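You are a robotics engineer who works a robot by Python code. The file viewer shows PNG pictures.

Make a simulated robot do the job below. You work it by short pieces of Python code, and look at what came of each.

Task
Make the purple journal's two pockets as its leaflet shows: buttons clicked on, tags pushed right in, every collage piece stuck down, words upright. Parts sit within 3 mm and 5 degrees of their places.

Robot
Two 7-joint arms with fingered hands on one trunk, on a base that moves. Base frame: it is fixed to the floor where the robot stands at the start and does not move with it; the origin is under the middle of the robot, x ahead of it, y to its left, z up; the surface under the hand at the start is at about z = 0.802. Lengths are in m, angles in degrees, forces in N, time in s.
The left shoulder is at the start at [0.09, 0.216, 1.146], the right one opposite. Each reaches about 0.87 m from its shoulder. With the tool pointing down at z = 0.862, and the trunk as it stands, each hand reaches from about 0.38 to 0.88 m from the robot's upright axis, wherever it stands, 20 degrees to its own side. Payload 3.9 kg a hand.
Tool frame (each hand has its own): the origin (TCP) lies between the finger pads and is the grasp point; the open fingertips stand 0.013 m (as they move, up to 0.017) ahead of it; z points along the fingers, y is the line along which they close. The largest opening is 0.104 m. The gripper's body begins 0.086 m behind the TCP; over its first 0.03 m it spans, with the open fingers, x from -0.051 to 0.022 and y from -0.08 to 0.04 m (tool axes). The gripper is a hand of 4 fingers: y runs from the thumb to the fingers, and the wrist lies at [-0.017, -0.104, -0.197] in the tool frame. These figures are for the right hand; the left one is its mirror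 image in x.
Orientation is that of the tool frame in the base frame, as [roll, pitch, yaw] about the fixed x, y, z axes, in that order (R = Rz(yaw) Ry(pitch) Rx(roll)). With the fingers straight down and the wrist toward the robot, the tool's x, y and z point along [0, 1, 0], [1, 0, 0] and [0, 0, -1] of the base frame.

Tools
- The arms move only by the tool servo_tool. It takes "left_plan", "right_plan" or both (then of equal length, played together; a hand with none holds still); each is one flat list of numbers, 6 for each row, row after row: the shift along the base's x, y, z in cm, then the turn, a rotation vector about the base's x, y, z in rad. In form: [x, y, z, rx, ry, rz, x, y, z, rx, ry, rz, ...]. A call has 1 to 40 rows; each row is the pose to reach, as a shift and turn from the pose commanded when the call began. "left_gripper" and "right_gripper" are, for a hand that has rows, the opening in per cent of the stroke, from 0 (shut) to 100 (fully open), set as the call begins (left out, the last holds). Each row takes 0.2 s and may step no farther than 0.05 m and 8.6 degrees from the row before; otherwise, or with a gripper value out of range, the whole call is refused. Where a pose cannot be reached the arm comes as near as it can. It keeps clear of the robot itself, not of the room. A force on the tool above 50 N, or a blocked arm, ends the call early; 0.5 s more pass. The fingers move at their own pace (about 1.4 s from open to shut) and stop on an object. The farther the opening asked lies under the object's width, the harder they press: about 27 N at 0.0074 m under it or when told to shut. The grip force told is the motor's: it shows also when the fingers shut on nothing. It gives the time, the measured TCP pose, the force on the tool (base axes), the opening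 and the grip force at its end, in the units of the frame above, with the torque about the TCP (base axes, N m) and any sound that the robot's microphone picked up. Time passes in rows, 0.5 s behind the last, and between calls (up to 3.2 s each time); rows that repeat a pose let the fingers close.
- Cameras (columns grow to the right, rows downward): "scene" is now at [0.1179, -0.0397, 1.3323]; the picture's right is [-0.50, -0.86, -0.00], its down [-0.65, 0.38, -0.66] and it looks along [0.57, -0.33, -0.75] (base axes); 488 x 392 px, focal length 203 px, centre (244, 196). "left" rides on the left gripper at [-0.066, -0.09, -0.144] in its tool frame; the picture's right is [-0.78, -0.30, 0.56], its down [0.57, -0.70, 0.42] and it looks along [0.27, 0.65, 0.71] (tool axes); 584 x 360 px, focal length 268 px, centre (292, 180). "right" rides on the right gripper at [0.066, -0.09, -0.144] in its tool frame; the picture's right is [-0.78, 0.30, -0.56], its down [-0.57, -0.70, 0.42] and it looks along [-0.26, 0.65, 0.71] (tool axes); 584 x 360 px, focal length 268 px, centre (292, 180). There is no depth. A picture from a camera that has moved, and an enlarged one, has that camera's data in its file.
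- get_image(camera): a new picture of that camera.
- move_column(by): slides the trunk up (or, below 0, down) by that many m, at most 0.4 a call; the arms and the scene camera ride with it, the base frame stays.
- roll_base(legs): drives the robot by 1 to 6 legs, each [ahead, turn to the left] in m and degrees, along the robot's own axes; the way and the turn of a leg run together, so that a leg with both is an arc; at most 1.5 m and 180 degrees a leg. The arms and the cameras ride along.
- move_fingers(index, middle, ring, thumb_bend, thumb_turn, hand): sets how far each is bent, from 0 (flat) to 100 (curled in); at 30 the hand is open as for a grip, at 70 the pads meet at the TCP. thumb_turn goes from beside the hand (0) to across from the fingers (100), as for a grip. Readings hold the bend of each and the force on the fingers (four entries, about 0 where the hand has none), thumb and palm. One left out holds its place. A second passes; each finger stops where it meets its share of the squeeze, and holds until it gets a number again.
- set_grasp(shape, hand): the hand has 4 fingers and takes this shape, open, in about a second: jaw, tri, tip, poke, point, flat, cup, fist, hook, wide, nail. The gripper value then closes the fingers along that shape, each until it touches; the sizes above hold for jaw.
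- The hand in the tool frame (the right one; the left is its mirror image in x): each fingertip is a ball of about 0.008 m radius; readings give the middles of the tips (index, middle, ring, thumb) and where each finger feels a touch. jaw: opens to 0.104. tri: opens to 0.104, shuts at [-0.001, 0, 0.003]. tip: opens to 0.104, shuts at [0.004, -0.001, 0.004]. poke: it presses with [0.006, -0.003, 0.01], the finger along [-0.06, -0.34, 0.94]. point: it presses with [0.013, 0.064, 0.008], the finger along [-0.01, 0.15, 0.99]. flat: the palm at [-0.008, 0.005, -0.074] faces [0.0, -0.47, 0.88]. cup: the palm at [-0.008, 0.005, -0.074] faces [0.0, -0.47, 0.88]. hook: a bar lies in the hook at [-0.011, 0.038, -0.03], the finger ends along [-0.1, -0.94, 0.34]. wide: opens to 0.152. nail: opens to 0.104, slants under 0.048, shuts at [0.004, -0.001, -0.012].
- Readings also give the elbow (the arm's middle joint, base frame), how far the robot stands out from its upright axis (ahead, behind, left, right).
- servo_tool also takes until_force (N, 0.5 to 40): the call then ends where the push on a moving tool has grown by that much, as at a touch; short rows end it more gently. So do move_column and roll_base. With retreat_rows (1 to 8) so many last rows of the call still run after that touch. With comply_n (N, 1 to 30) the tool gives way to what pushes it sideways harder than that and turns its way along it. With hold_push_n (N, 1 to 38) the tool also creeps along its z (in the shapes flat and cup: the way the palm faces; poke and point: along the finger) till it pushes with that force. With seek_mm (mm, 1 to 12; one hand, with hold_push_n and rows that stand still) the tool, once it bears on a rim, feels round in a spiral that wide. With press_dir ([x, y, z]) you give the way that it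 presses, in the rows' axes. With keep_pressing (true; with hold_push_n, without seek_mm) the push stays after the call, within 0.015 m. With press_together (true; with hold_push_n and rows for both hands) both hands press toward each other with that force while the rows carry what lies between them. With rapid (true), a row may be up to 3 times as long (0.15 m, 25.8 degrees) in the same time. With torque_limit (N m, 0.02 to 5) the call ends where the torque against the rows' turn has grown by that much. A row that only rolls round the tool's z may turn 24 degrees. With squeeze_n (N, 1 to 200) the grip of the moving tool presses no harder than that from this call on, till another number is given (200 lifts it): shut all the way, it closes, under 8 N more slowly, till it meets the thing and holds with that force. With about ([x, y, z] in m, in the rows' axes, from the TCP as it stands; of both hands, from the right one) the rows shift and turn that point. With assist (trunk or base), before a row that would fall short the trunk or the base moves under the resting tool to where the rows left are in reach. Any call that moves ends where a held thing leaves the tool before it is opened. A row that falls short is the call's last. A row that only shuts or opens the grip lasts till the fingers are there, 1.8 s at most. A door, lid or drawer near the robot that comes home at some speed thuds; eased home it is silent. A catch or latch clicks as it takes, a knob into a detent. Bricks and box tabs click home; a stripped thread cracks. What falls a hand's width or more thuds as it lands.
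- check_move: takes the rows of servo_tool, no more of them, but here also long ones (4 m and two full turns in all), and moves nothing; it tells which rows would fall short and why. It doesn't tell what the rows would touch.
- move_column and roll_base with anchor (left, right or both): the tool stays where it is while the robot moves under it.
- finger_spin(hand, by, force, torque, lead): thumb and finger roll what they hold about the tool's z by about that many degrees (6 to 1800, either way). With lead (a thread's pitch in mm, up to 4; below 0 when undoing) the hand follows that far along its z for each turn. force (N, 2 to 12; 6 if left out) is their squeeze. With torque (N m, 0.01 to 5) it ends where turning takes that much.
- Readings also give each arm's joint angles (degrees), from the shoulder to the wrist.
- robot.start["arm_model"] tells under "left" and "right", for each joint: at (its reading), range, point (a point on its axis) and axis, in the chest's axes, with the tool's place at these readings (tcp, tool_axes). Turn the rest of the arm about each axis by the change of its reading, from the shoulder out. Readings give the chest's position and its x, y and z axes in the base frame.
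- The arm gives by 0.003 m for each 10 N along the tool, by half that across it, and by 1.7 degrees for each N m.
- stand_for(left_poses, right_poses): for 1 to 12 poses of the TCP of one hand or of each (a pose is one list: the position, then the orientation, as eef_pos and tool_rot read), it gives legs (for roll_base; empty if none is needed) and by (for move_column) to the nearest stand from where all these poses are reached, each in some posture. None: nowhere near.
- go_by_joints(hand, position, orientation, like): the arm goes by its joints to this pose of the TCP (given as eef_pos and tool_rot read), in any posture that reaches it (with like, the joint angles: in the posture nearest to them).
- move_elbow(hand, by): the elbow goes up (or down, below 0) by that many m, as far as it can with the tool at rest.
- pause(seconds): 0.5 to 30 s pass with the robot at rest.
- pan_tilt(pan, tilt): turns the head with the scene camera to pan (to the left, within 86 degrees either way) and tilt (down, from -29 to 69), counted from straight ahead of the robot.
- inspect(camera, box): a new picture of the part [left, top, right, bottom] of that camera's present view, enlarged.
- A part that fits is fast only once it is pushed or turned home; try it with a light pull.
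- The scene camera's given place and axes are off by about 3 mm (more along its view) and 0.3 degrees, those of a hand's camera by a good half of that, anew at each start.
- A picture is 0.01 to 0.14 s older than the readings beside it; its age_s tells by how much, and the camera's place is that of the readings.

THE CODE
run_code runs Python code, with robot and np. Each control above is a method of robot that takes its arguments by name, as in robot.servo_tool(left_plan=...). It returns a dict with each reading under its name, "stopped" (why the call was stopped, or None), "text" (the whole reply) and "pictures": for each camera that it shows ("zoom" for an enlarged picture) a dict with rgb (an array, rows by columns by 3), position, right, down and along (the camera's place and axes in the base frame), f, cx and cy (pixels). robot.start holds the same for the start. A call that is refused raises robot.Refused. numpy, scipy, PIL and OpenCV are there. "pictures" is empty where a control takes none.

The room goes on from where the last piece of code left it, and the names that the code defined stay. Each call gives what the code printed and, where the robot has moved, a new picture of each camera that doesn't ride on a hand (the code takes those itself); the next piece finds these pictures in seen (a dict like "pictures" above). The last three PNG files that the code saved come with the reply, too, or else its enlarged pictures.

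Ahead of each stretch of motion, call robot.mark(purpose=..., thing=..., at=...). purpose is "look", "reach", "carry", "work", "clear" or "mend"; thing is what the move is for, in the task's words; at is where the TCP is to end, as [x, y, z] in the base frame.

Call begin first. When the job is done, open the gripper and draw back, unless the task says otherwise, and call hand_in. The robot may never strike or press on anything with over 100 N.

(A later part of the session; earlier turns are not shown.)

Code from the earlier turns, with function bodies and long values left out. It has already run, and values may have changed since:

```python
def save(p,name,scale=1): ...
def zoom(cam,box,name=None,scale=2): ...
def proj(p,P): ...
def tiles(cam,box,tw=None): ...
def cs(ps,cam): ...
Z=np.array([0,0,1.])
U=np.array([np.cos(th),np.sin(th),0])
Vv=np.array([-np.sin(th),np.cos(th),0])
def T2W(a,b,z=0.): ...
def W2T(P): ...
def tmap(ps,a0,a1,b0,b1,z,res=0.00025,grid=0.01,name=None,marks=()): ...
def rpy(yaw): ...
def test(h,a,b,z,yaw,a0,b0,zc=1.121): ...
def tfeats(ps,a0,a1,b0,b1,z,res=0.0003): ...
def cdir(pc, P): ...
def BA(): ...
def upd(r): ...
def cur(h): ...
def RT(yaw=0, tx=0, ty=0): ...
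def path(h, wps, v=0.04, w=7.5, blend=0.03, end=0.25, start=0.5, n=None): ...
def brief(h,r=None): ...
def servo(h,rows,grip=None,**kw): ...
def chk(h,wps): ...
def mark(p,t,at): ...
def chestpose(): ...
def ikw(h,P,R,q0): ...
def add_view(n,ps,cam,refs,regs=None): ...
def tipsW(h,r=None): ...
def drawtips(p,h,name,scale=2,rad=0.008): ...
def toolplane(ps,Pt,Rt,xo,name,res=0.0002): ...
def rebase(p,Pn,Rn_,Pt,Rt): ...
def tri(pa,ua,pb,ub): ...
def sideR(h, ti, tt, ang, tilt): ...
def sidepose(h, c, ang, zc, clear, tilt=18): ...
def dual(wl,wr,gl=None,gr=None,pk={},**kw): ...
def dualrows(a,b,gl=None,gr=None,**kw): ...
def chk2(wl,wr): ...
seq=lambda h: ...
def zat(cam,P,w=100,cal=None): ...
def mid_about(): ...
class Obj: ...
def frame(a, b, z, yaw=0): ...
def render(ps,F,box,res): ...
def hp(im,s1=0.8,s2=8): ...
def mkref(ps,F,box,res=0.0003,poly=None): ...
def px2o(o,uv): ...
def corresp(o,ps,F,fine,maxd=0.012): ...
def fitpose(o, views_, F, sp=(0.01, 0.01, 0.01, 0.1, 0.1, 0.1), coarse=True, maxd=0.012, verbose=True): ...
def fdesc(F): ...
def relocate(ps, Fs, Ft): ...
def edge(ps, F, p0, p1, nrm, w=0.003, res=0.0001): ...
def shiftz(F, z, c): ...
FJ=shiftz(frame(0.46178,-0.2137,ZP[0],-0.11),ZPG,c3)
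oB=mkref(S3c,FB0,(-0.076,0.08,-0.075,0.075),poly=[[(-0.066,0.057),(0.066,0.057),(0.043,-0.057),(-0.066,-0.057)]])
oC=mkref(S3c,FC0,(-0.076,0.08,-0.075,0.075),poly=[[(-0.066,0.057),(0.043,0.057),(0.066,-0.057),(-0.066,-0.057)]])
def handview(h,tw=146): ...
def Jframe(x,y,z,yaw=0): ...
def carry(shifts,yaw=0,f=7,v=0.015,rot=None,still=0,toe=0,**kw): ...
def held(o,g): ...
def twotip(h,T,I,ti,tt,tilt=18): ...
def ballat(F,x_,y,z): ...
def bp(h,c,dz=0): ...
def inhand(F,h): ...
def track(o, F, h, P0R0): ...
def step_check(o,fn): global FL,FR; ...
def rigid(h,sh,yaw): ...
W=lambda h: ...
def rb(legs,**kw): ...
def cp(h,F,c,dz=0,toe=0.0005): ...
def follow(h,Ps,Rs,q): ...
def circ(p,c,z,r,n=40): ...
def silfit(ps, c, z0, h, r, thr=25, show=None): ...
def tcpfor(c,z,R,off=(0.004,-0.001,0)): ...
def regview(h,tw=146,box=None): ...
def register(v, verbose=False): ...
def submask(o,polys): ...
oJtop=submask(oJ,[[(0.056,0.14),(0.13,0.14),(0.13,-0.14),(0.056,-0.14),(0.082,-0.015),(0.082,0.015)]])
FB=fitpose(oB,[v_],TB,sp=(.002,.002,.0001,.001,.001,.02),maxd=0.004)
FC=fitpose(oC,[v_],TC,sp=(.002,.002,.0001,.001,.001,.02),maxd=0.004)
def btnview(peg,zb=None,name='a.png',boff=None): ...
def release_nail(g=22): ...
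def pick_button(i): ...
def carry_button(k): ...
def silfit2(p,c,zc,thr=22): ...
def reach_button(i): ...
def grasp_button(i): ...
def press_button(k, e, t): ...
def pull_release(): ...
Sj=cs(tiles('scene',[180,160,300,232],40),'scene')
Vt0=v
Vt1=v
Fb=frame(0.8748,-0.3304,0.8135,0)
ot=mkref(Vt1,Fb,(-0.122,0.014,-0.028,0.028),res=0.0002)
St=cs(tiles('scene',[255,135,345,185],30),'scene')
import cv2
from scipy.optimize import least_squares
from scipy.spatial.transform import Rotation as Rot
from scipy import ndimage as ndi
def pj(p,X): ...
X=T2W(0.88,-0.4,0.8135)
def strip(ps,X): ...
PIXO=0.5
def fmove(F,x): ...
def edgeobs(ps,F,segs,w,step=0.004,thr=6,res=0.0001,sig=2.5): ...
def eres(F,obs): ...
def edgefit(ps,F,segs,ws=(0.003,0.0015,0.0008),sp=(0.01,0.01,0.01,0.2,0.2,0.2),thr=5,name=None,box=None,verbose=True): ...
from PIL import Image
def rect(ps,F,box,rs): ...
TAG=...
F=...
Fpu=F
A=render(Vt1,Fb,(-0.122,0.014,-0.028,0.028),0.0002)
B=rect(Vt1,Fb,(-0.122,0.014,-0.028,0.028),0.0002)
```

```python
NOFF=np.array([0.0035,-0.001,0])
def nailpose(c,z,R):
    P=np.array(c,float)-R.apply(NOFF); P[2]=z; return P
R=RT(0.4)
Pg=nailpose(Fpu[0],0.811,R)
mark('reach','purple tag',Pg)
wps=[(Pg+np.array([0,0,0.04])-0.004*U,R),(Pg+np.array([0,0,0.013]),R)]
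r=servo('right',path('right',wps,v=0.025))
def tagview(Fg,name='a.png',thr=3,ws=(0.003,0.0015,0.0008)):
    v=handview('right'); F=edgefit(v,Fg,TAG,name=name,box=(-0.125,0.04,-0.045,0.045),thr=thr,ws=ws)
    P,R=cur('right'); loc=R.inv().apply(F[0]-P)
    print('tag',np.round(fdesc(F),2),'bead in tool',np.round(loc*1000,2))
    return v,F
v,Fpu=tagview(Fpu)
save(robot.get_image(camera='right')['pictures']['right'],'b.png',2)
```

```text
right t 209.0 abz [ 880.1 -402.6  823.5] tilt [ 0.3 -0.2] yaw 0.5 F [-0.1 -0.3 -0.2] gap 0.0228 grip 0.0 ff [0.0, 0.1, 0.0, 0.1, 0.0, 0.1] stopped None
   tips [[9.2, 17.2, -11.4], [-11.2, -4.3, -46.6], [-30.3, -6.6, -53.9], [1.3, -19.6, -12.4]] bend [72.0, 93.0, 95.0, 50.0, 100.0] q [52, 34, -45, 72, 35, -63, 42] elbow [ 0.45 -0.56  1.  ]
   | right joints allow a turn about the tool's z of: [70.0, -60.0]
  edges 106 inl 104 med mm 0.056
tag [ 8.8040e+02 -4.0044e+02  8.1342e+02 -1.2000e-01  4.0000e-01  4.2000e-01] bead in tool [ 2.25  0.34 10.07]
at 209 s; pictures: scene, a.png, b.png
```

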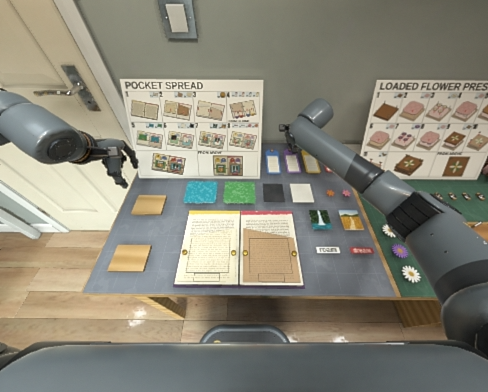

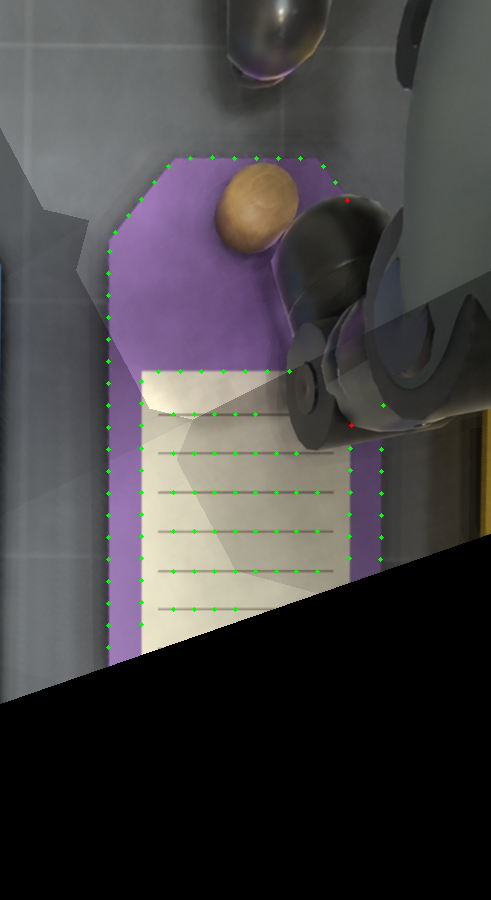

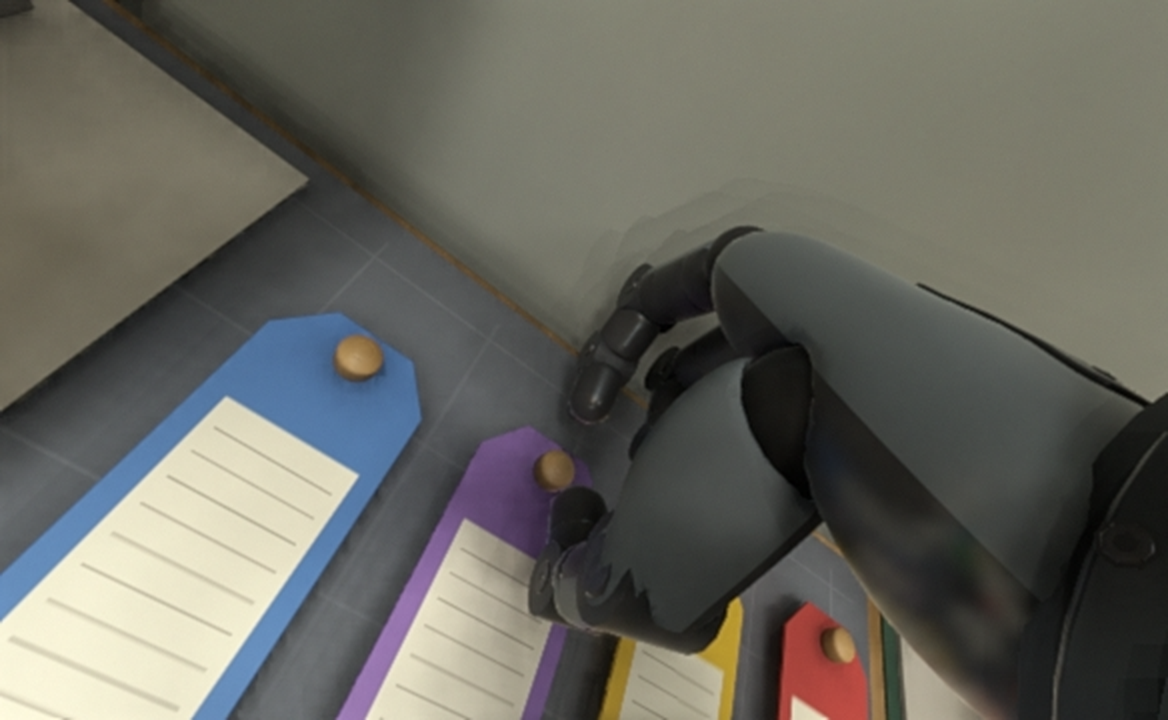

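```python
BT=np.array([0.004,-0.001,-0.003])
def rel(h,d,n,rv=(0,0,0),hold=0):
    d=np.asarray(d,float); rv=np.asarray(rv,float)
    s=np.linspace(0,1,n+1)[1:]; s=np.r_[s,np.ones(hold)]
    return np.array([np.r_[d*100*k,rv*k] for k in s])
P,R=cur('right'); d=Fpu[0]-(P+R.apply(BT)); print(d*1000)
tst=path('right',[(P+d,None)],v=0.01); print(type(tst),np.round(np.array(tst).reshape(-1,6),3))
```

```text
[  1.02725967  -1.95269929 -13.06841262]
<class 'numpy.ndarray'> [[ 0.039 -0.074 -0.496  0.     0.     0.   ]
 [ 0.079 -0.151 -1.008  0.     0.     0.   ]
 [ 0.103 -0.195 -1.307  0.     0.     0.   ]]
at 209 s; pictures: none, as the robot has not moved
```

```python
mark('reach','purple tag',P+d)
r=servo('right',rel('right',d,3))
v,F1=tagview(Fpu,name='a.png')
```

```text
right t 209.8 abz [ 882.5 -406.   809.9] tilt [ 0.2 -0.2] yaw 0.5 F [ 0.9  0.5 -0.1] gap 0.0228 grip 0.0 ff [0.0, 0.0, 0.1, 0.0, 0.0, 0.0] stopped None
   tips [[9.2, 17.2, -11.4], [-11.2, -4.3, -46.6], [-30.3, -6.6, -53.9], [1.3, -19.6, -12.4]] bend [72.0, 93.0, 95.0, 50.0, 100.0] q [51, 34, -46, 70, 35, -62, 41] elbow [ 0.45 -0.56  0.99]
   | right joints allow a turn about the tool's z of: [70.0, -60.0]
  edges 100 inl 99 med mm 0.056
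tag [ 8.8090e+02 -3.9914e+02  8.1401e+02 -6.0000e-02  3.2000e-01  4.1000e-01] bead in tool [ 6.9  -1.58 -4.13]
at 210 s; pictures: scene, a.png
```

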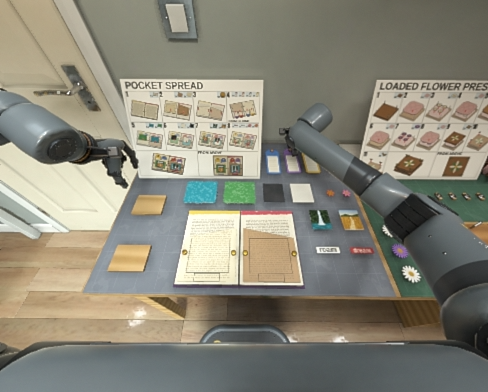

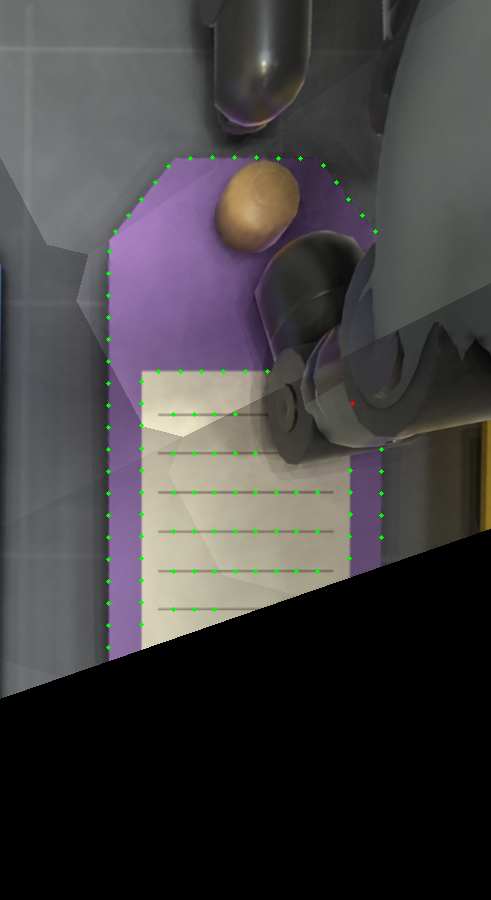

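```python
d=0.0016*Vv+0.0012*Z
rows=rel('right',d,1,hold=3)
r=servo('right',rows,grip=0,squeeze_n=5)
v,F1=tagview(Fpu,name='a.png')
z=zoom('right',[230,170,350,290],'b.png',2)
```

```text
right t 211.1 abz [ 881.7 -403.1  810.8] tilt [ 0.2 -0.2] yaw 0.5 F [ 0.4 -0.1 -0.2] gap 0.0076 grip 5.0 ff [3.3, 0.1, 0.0, 0.1, 3.5, 0.0] stopped None
   tips [[7.8, 8.6, -11.7], [-10.7, -4.3, -48.6], [-29.6, -7.5, -57.0], [1.3, -15.5, -14.5]] bend [75.0, 95.0, 97.0, 50.0, 100.0] q [51, 34, -46, 70, 35, -62, 41] elbow [ 0.46 -0.55  0.99]
   | right joints allow a turn about the tool's z of: [70.0, -60.0]
  edges 102 inl 96 med mm 0.059
tag [ 8.8013e+02 -4.0020e+02  8.1361e+02 -3.3000e-01 -2.6000e-01  1.9700e+00] bead in tool [ 2.93 -1.56 -2.81]
at 211 s; pictures: scene, a.png, b.png
```

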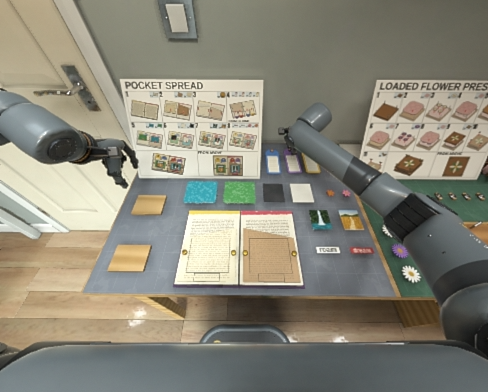

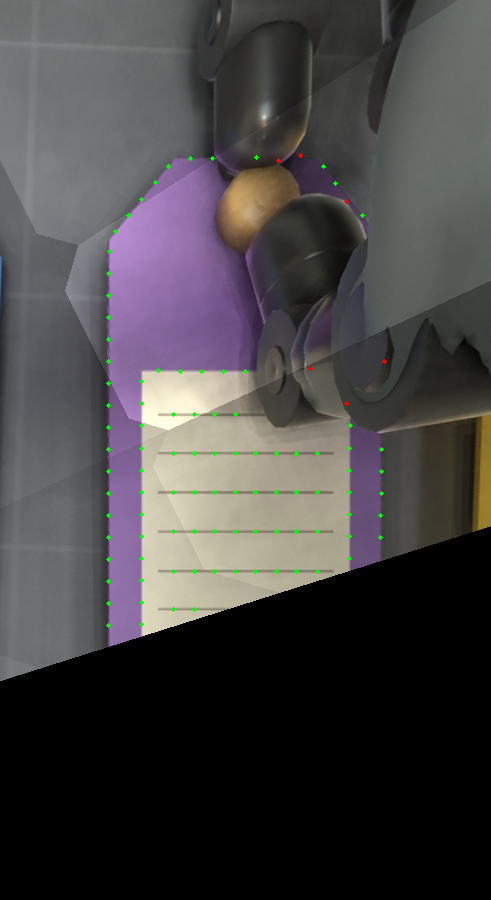

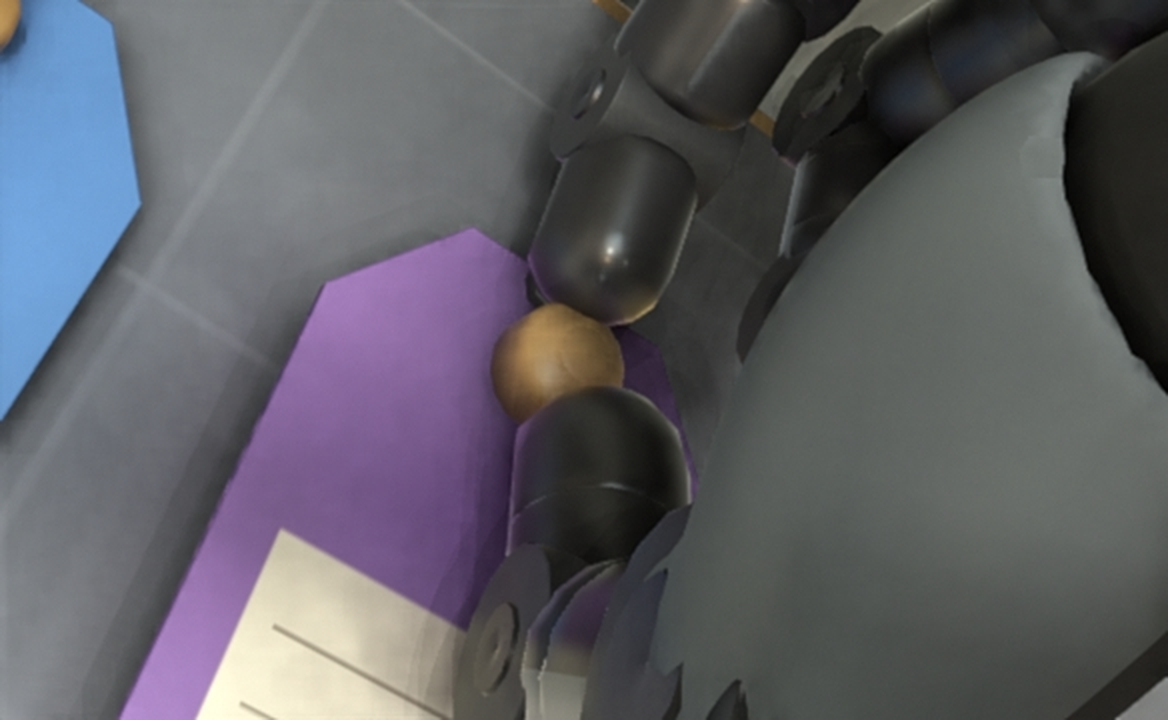

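```python
def inh(F,h='right'):
    P,R=cur(h); return (R.inv().apply(F[0]-P),R.inv()*F[1])
def outh(G,h='right'):
    P,R=cur(h); return (P+R.apply(G[0]),R*G[1])
G=inh(F1)
P,R=cur('right')
mark('carry','purple tag',Jframe(0.099,-0.108,0.815)[0])
r=servo('right',np.array([[0,0,0.5,0,0,0],[0,0,1.3,0,0,0],[0,0,2.1,0,0,0],[0,0,2.9,0,0,0]]))
v,F1=tagview(outh(G),name='a.png')
save(robot.get_image(camera='right')['pictures']['right'],'b.png',2)
```

```text
right t 212.4 abz [ 882.5 -402.9  840.6] tilt [ 0.2 -0.2] yaw 0.5 F [-0.   0.3  0.8] gap 0.0066 grip 5.0 ff [4.1, 0.0, 0.0, 0.0, 3.9, 0.1] stopped None
   tips [[7.8, 8.6, -11.7], [-10.9, -4.0, -55.4], [-30.3, -6.2, -62.8], [-0.1, -14.5, -12.7]] bend [75.0, 99.0, 100.0, 50.0, 100.0] q [52, 35, -44, 73, 36, -65, 41] elbow [ 0.46 -0.56  1.  ]
   | right joints allow a turn about the tool's z of: [70.0, -60.0]
  edges 97 inl 93 med mm 0.061
tag [ 8.7858e+02 -3.9797e+02  8.4397e+02 -3.4000e-01  1.2000e-01  2.3800e+00] bead in tool [ 4.97 -3.87 -3.38]
at 212 s; pictures: scene, a.png, b.png
```

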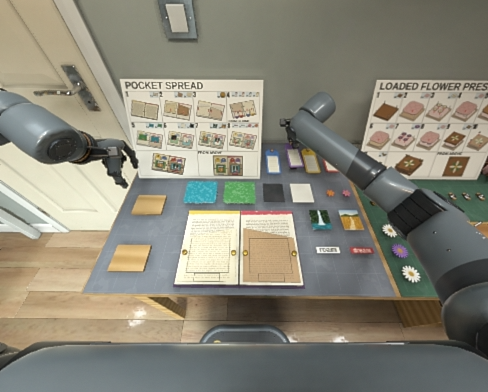

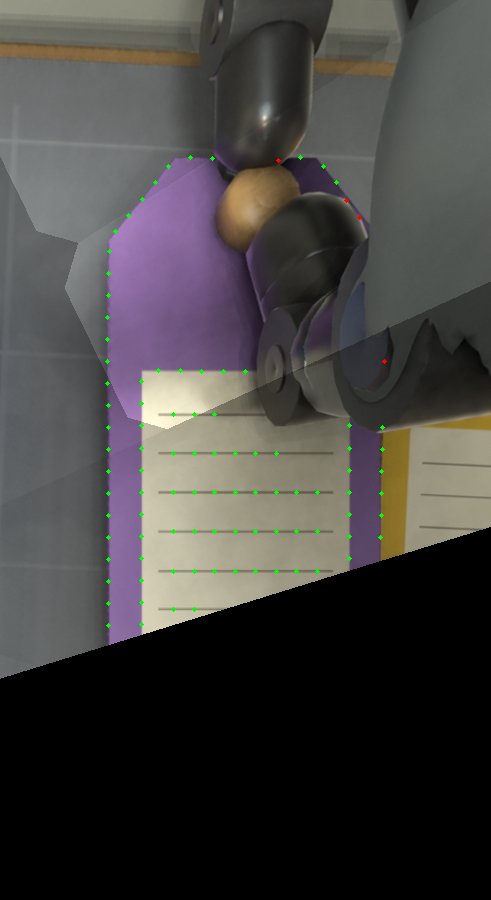

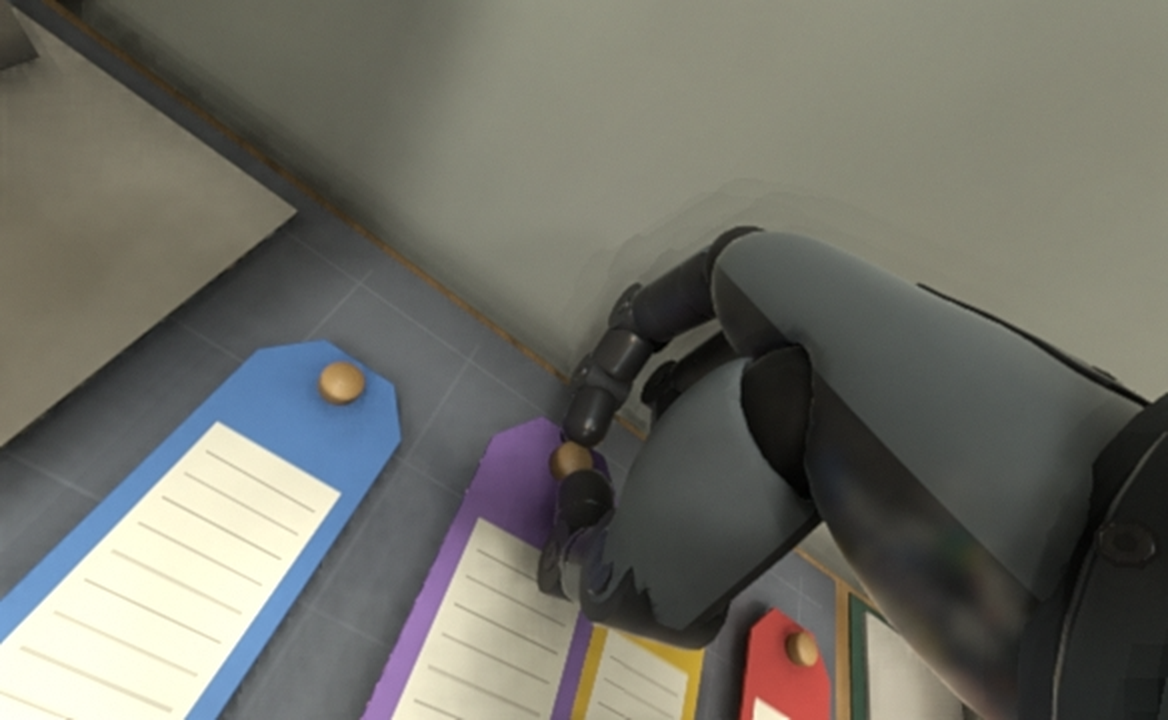

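```python
TIP=np.array([-0.119,0,0])
def tagF(xtip,y,ztip,pitch,yaw=0,FP=None):
    # tag frame (origin: bead base, top face) with its tip's top face at Jframe (xtip,y), height ztip; pitch>0 lifts the bead end
    O,Rj=Jframe(xtip,y,ztip,yaw); O=O.copy(); O[2]=ztip
    Rm=Rj*Rot.from_euler('y',-pitch,degrees=True)
    return (O-Rm.apply(TIP),Rm)
def handfor(F,G):
    R=F[1]*G[1].inv(); return (F[0]-R.apply(G[0]),R)
def J(P): return FJ[1].inv().apply(np.asarray(P)-FJ[0])+np.array([0,0,FJ[0][2]])
def tagrep(F):
    t=J(F[0]+F[1].apply(TIP)); b=J(F[0]); e=(FJ[1].inv()*F[1]).as_euler('xyz',degrees=True)
    print('J tip',np.round(t*1000,2),'bead',np.round(b*1000,2),'roll %.2f pitchup %.2f yaw %.2f'%(e[0],-e[1],e[2]))
print(fdesc(FJ))
G=inh(F1)
Fs0=tagF(0.074,-0.108,0.818+0.007,1.8); tagrep(Fs0)
H=handfor(Fs0,G); P,R=cur('right')
wps=[(H[0]+np.array([0,0,0.014])+0.05*U-0.02*Vv,H[1]),H]
print(chk('right',wps))
r=servo('right',path('right',wps,v=0.03))
def look(G,name='a.png',ws=(0.004,0.002,0.0008)):
    v=handview('right'); F=edgefit(v,outh(G),TAG,name=name,box=(-0.125,0.04,-0.045,0.045),thr=3,ws=ws)
    G=inh(F); print('bead in tool',np.round(G[0]*1000,2)); tagrep(F)
    return v,F,G
v,F1,G=look(G)
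save(robot.get_image(camera='right')['pictures']['right'],'b.png',2)
```

```text
[ 4.6231e+02 -2.1368e+02  8.1600e+02  0.0000e+00  0.0000e+00 -1.1000e-01]
J tip [  74. -108.  825.] bead [ 192.94 -108.    828.74] roll 0.00 pitchup 1.80 yaw -0.00
every row is in reach
right fingertips at the last pose, as now bent (base frame): [[0.615, -0.41, 0.837], [0.598, -0.427, 0.88], [0.592, -0.445, 0.887], [0.591, -0.414, 0.838]]
None
right t 214.8 abz [ 659.1 -325.7  825.6] tilt [-2.   0.4] yaw -2.0 F [-0.1 -0.3  0. ] gap 0.0066 grip 5.5 ff [4.1, 0.0, 0.0, 0.0, 3.8, 0.0] stopped None
   tips [[7.8, 8.6, -11.7], [-10.9, -4.0, -55.4], [-30.3, -6.2, -62.8], [-0.1, -14.5, -12.7]] bend [75.0, 99.0, 100.0, 50.0, 100.0] q [27, 43, -49, 124, 13, -86, 68] elbow [ 0.36 -0.62  0.93]
   | right joints allow a turn about the tool's z of: [40.0, -250.0]
  edges 100 inl 96 med mm 0.074
bead in tool [ 2.75 -3.51 -2.47]
J tip [  74.57 -108.94  823.8 ] bead [ 193.49 -108.78  827.97] roll 0.42 pitchup 2.01 yaw 0.08
at 215 s; pictures: scene, a.png, b.png
```

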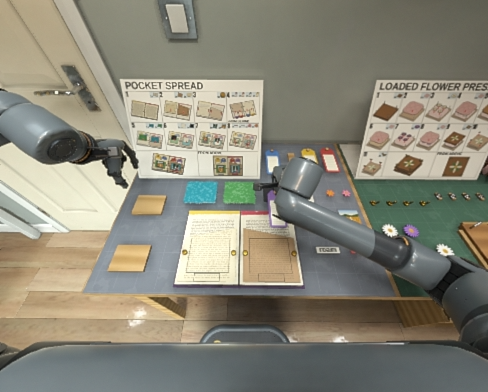

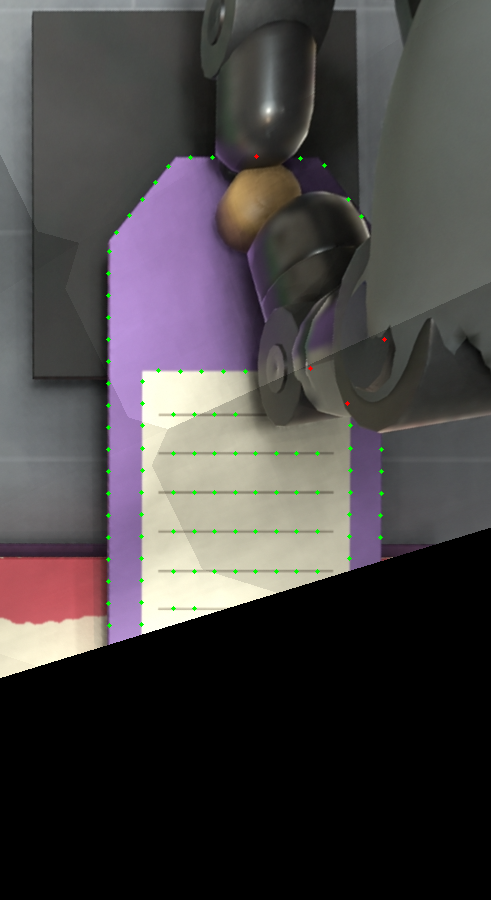

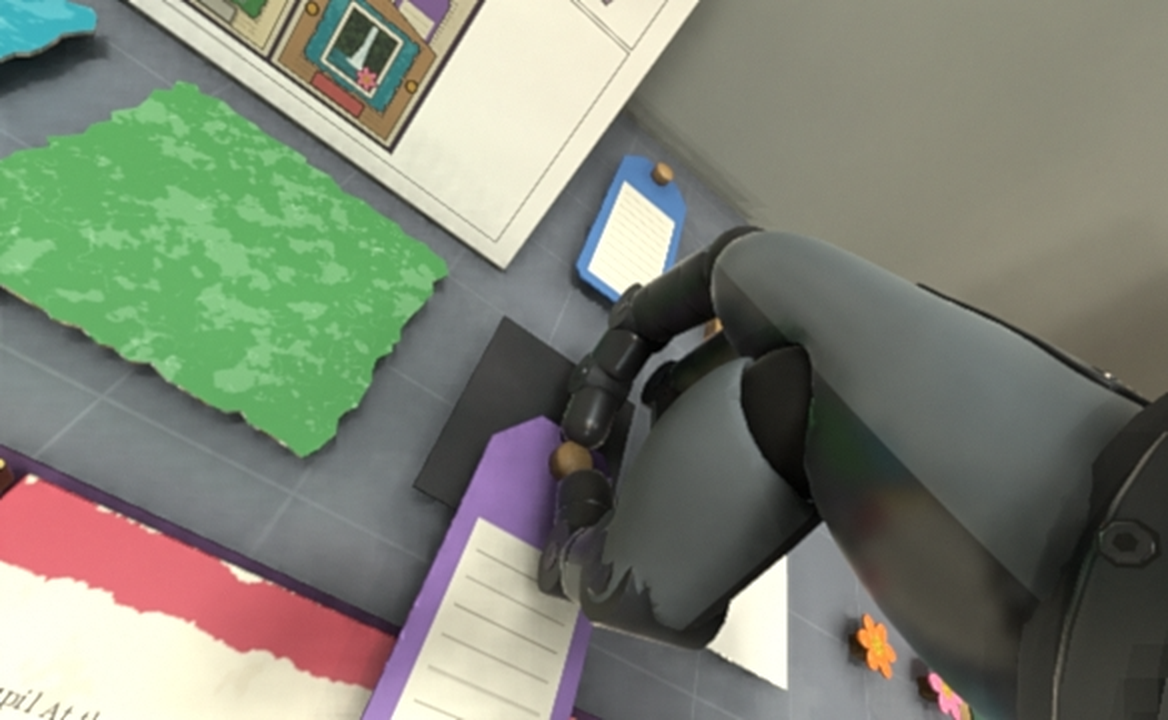

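```python
p=robot.get_image(camera='right')['pictures']['right']; P,R=cur('right')
print('raw cam in tool',R.inv().apply(np.array(p['position'])-P)*1000, 'corr',R.inv().apply(np.array(v[0]['position'])-P)*1000)
try:
    Fs,Ft=register(v,True); print(fdesc(Fs),fdesc(Ft))
    v2=relocate(v,Fs,Ft); F2=edgefit(v2,F1,TAG,thr=3); tagrep(F2)
except Exception as e: print('reg',e)
Sx=cs(tiles('scene',[230,195,310,255],40),'scene')
Image.fromarray(rect(Sx,(FJ[0]+np.array([0,0,0.008]),FJ[1]),(0.0,0.16,-0.16,0.0),0.0002)).save('a.png')
Fh=edgefit(Sx,F1,TAG,thr=3,name='b.png',box=(-0.14,0.02,-0.05,0.05),ws=(0.003,0.0015,0.001),sp=(0.01,0.01,0.001,0.003,0.003,0.05)); tagrep(Fh)
```

```text
raw cam in tool [  62.94862589  -91.93940201 -142.8596054 ] corr [  62.18012244  -89.26951699 -141.70852969]
  reg n [15] rms 0.037 [-1.58  0.24 -0.  ] [-0.04  0.   -0.06]
[ 4.6074e+02 -2.1344e+02  8.1600e+02 -4.0000e-02 -0.0000e+00 -1.7000e-01] [ 4.6231e+02 -2.1368e+02  8.1600e+02  0.0000e+00  0.0000e+00 -1.1000e-01]
  edges 101 inl 96 med mm 0.081
J tip [  76.29 -109.17  823.47] bead [ 195.2 -108.8  828. ] roll 0.43 pitchup 2.18 yaw 0.18
  edges 105 inl 100 med mm 0.057
J tip [  75.8  -109.28  824.28] bead [ 194.72 -108.94  828.63] roll 0.48 pitchup 2.09 yaw 0.17
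at 215 s; pictures: a.png, b.png
```

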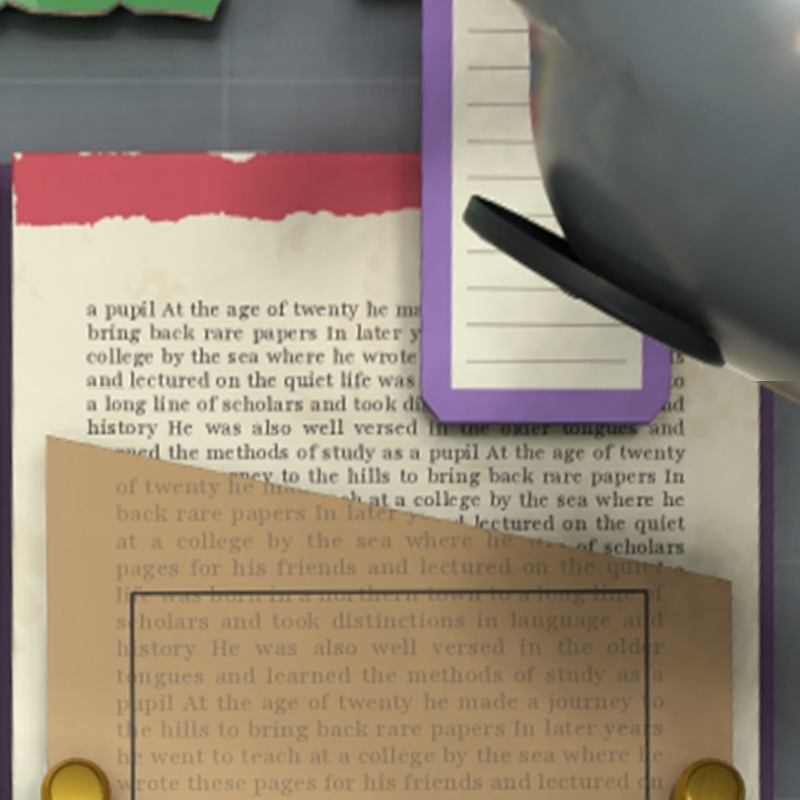

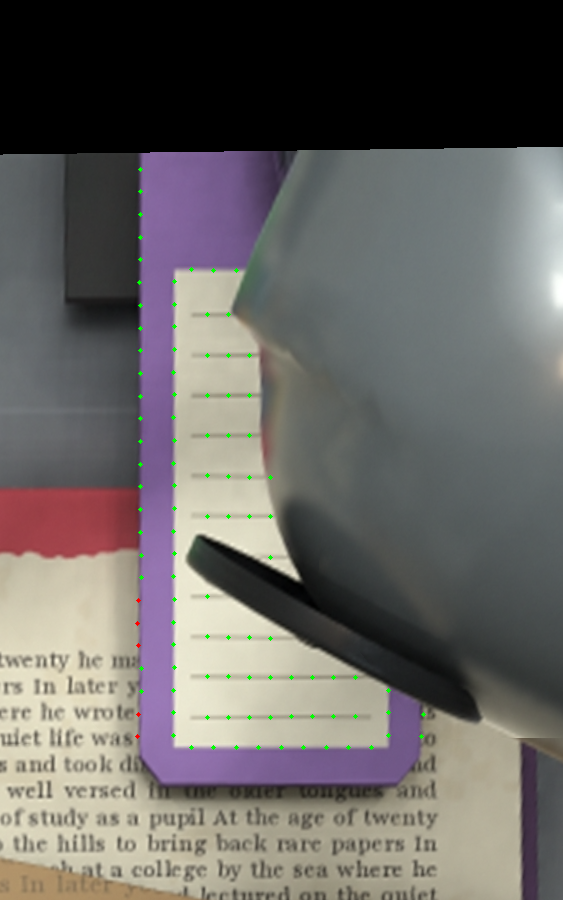

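```python
def favg(A,B,w=0.5):
    return (A[0]*(1-w)+B[0]*w, A[1]*Rot.from_rotvec(w*(A[1].inv()*B[1]).as_rotvec()))
def tagrows(Fnow,states):
    G=inh(Fnow); P,R=cur('right'); rows=[]
    for s in states:
        H=handfor(tagF(*s),G); rows.append(np.r_[(H[0]-P)*100,(H[1]*R.inv()).as_rotvec()])
    return np.array(rows)
Fn=favg(F2,Fh); tagrep(Fn)
Y=-0.1083
states=[(0.073,Y,0.8205,2.05,0.2),(0.069,Y,0.8175,2.0,0.2),(0.064,Y,0.8168,2.0,0.2),(0.059,Y,0.8168,2.0,0.2),(0.054,Y,0.8168,1.9,0.2),(0.049,Y,0.8170,1.6,0.2),(0.044,Y,0.8172,1.3,0.2),(0.039,Y,0.8174,1.0,0.2),(0.034,Y,0.8176,0.7,0.2)]
rows=tagrows(Fn,states); print(np.round(rows,3))
mark('work','purple tag',handfor(tagF(-0.019,Y,0.818,0),inh(Fn))[0])
r=servo('right',rows,until_force=2.5)
def look2(G,name='a.png',head=True):
    v=handview('right'); F=edgefit(v,outh(G),TAG,box=(-0.125,0.04,-0.045,0.045),thr=3,ws=(0.004,0.002,0.0008),name=name)
    Gn=inh(F)
    try:
        Fs,Ft=register(v,True); v2=relocate(v,Fs,Ft); F=edgefit(v2,F,TAG,thr=3,verbose=False)
    except Exception as e: print('reg',e)
    tagrep(F)
    if head:
        Sx=cs(tiles('scene',[170,195,310,270],47),'scene')
        Image.fromarray(rect(Sx,(FJ[0]+np.array([0,0,0.003]),FJ[1]),(-0.02,0.16,-0.16,0.16),0.0003)).save('b.png')
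    return v,F,Gn
v,Fn,G=look2(G)
```

```text
J tip [  76.04 -109.22  823.88] bead [ 194.96 -108.87  828.31] roll 0.45 pitchup 2.14 yaw 0.17
[[-2.870e-01  1.380e-01 -3.540e-01 -8.000e-03  3.000e-03  0.000e+00]
 [-6.830e-01  1.950e-01 -6.640e-01 -7.000e-03  3.000e-03  0.000e+00]
 [-1.178e+00  2.670e-01 -7.340e-01 -7.000e-03  3.000e-03  0.000e+00]
 [-1.673e+00  3.380e-01 -7.340e-01 -7.000e-03  3.000e-03  0.000e+00]
 [-2.167e+00  4.090e-01 -7.550e-01 -7.000e-03  5.000e-03  0.000e+00]
 [-2.662e+00  4.810e-01 -7.990e-01 -7.000e-03  1.000e-02  0.000e+00]
 [-3.156e+00  5.520e-01 -8.420e-01 -6.000e-03  1.600e-02  0.000e+00]
 [-3.651e+00  6.230e-01 -8.850e-01 -5.000e-03  2.100e-02  0.000e+00]
 [-4.147e+00  6.950e-01 -9.290e-01 -4.000e-03  2.600e-02  0.000e+00]]
right t 217.1 abz [ 615.9 -326.8  815.8] tilt [-0.7 -0.2] yaw -2.0 F [ 0.5 -0.1  0.1] gap 0.0065 grip 5.2 ff [4.0, 0.0, 0.0, 0.0, 4.3, 0.1] stopped None
   tips [[7.8, 8.6, -11.7], [-10.9, -4.0, -55.4], [-30.3, -6.2, -62.8], [-0.1, -14.5, -12.7]] bend [75.0, 99.0, 100.0, 50.0, 100.0] q [23, 45, -52, 130, 10, -89, 70] elbow [ 0.34 -0.63  0.93]
   | right joints allow a turn about the tool's z of: [30.0, -260.0]
  edges 101 inl 89 med mm 0.053
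  reg n [144] rms 0.041 [-0.94 -0.04 -0.26] [-0.12  0.13  0.01]
J tip [  33.54 -107.76  817.67] bead [ 152.54 -108.    818.16] roll -0.00 pitchup 0.23 yaw -0.11
at 217 s; pictures: scene, a.png, b.png
```

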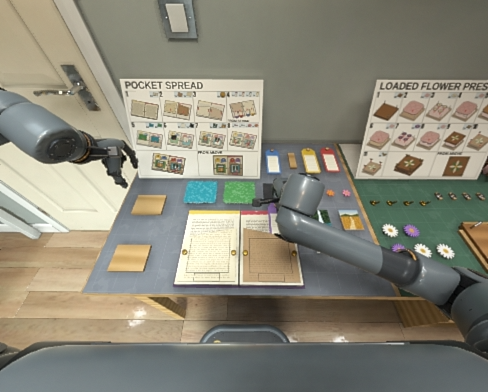

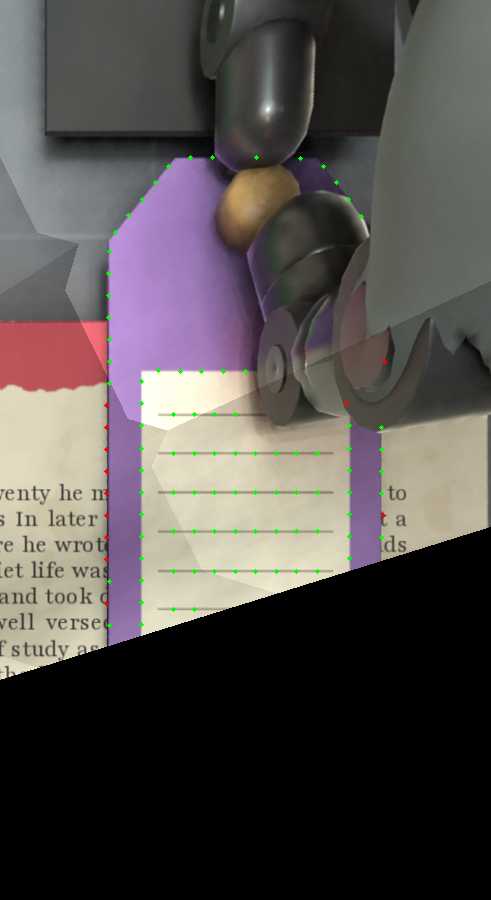

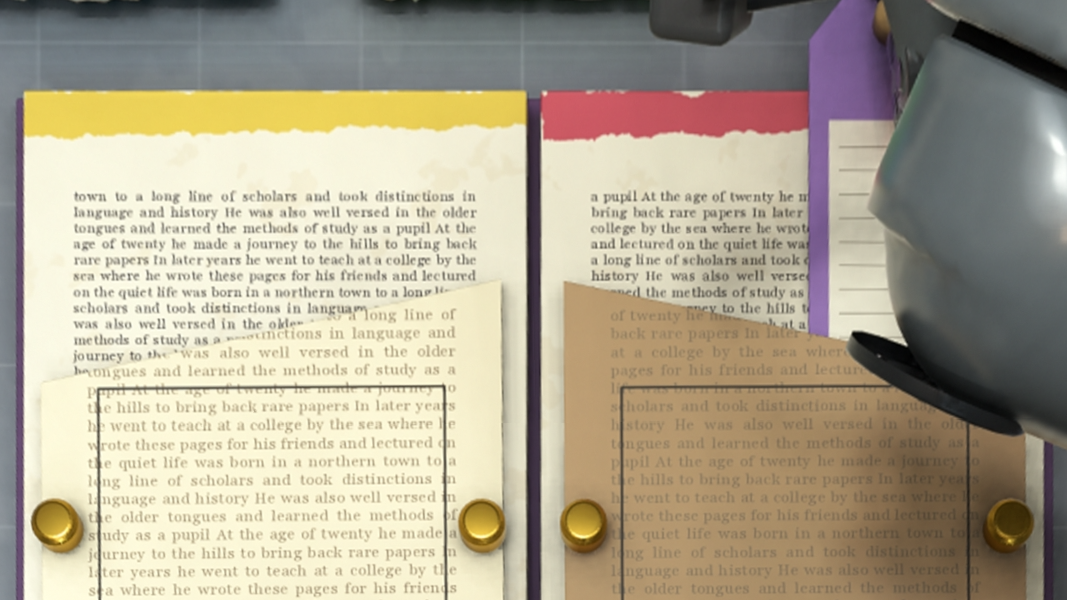

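```python
Y=-0.1082
xs=np.r_[np.arange(0.0285,-0.012,-0.005),np.arange(-0.015,-0.0261,-0.0022)]
states=[(x,Y,0.8178,0.25,0.0) for x in xs]
rows=tagrows(Fn,states)
r=servo('right',rows,until_force=2.5)
v,Fn,G=look2(G)
```

```text
right t 220.7 abz [ 561.6 -326.4  816. ] tilt [-0.7 -0.2] yaw -2.0 F [-0.3  0.5  0. ] gap 0.0063 grip 5.2 ff [4.4, 0.0, 0.1, 0.1, 4.5, 0.0] stopped stopped in row 15 (right hand): the force on the tool changed by as much as was asked; the commanded pose now lies on the row's line, as far along as the tool got
   tips [[8.3, 9.3, -11.4], [-10.9, -4.0, -55.4], [-30.3, -6.2, -62.8], [-0.5, -13.8, -14.3]] bend [75.0, 99.0, 100.0, 50.0, 100.0] q [17, 48, -55, 139, 4, -92, 73] elbow [ 0.31 -0.64  0.93]
   | right joints allow a turn about the tool's z of: [30.0, -270.0]
   | stopped in row 15 (right hand): the force on the tool changed by as much as was asked; the commanded pose now lies on the row's line, as far along as the tool got
  edges 72 inl 58 med mm 0.140
  reg n [211, 94] rms 0.149 [-1.36  0.17 -0.17] [-0.1  -0.52 -0.11]
J tip [ -19.69 -107.48  818.94] bead [  99.3  -107.87  817.2 ] roll -0.95 pitchup -0.84 yaw -0.19
at 221 s; pictures: scene, a.png, b.png
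```

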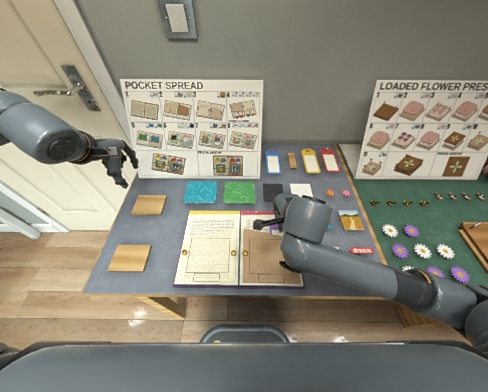

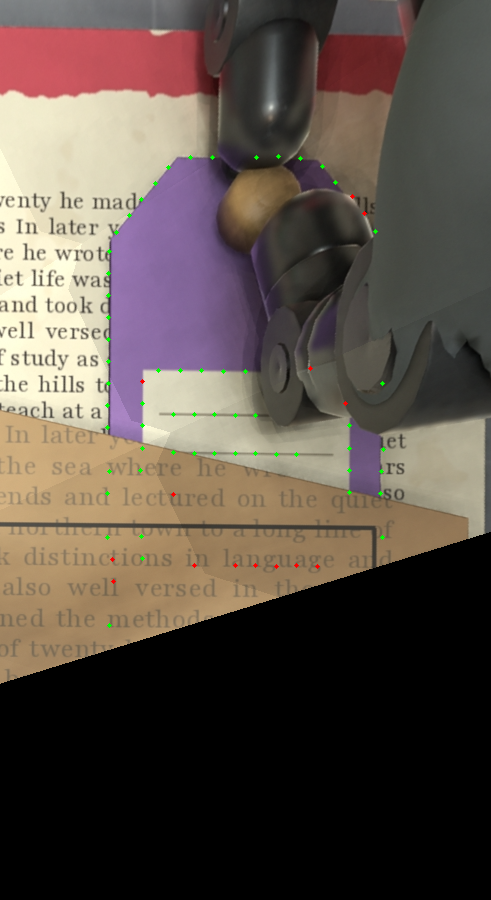

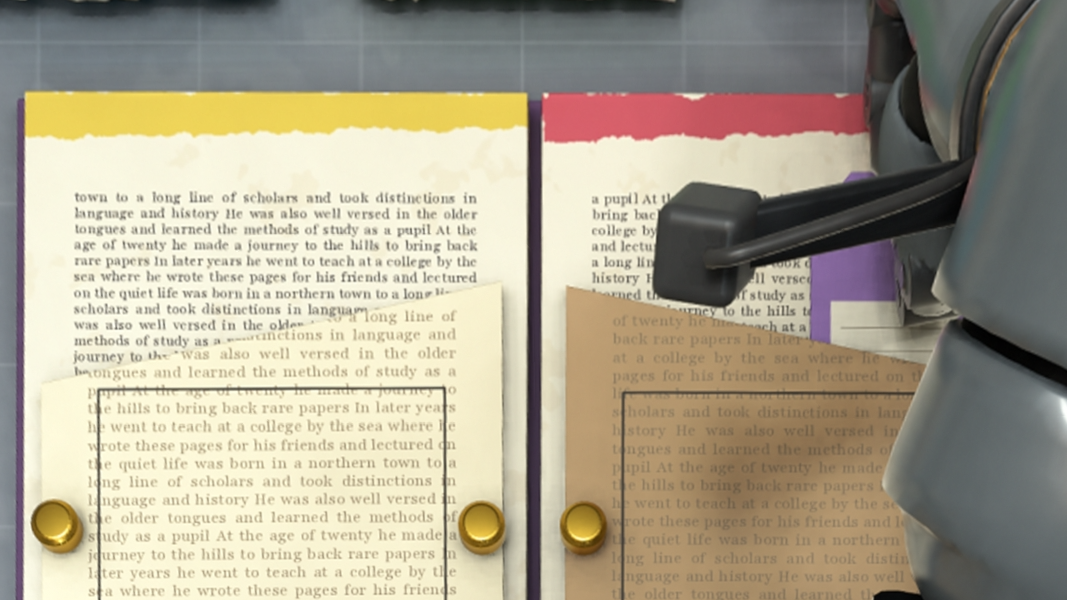

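```python
def jcheck(Sx,objs=None):
    out={}
    for nm,o,F in objs or [('J',oJtop,FJ),('B',oB,FB),('C',oC,FC)]:
        try:
            Fx=fitpose(o,[Sx],F,sp=(0.01,0.01,0.00005,0.0003,0.0003,0.1),verbose=False)
            if isinstance(Fx,tuple) and len(Fx)!=2: Fx=Fx[0]
            out[nm]=Fx; print(nm,np.round(fdesc(Fx),2),' was',np.round(fdesc(F),2))
        except Exception as e: print(nm,e)
    return out
np.set_printoptions(suppress=True,linewidth=150)
Sx=cs(tiles('scene',[170,200,310,294],47),'scene')
o=jcheck(Sx)
print('before'); o0=jcheck(Sj)
Image.fromarray(rect(Sx,(FJ[0]+np.array([0,0,0.004]),FJ[1]),(-0.09,0.15,-0.17,0.17),0.0003)).save('b.png')
Image.fromarray(rect(Sj,(FJ[0]+np.array([0,0,0.004]),FJ[1]),(-0.09,0.15,-0.17,0.17),0.0003)).save('a.png')
```

```text
J [ 461.7  -213.61  816.01    0.01    0.     -0.26]  was [ 462.31 -213.68  816.      0.      0.     -0.11]
B [ 460.46 -292.28  820.15    0.08   -0.1    -0.24]  was [ 462.35 -292.05  820.07    0.07   -0.08    0.16]
C [ 462.01 -135.53  819.93   -0.03    0.04    0.2 ]  was [ 462.29 -135.56  820.04   -0.03    0.      0.32]
before
J [ 462.57 -213.91  816.08   -0.     -0.     -0.09]  was [ 462.31 -213.68  816.      0.      0.     -0.11]
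B [ 462.59 -292.34  820.14    0.07   -0.09    0.18]  was [ 462.35 -292.05  820.07    0.07   -0.08    0.16]
C [ 462.62 -135.81  819.98   -0.02    0.05    0.37]  was [ 462.29 -135.56  820.04   -0.03    0.      0.32]
at 221 s; pictures: b.png, a.png
```

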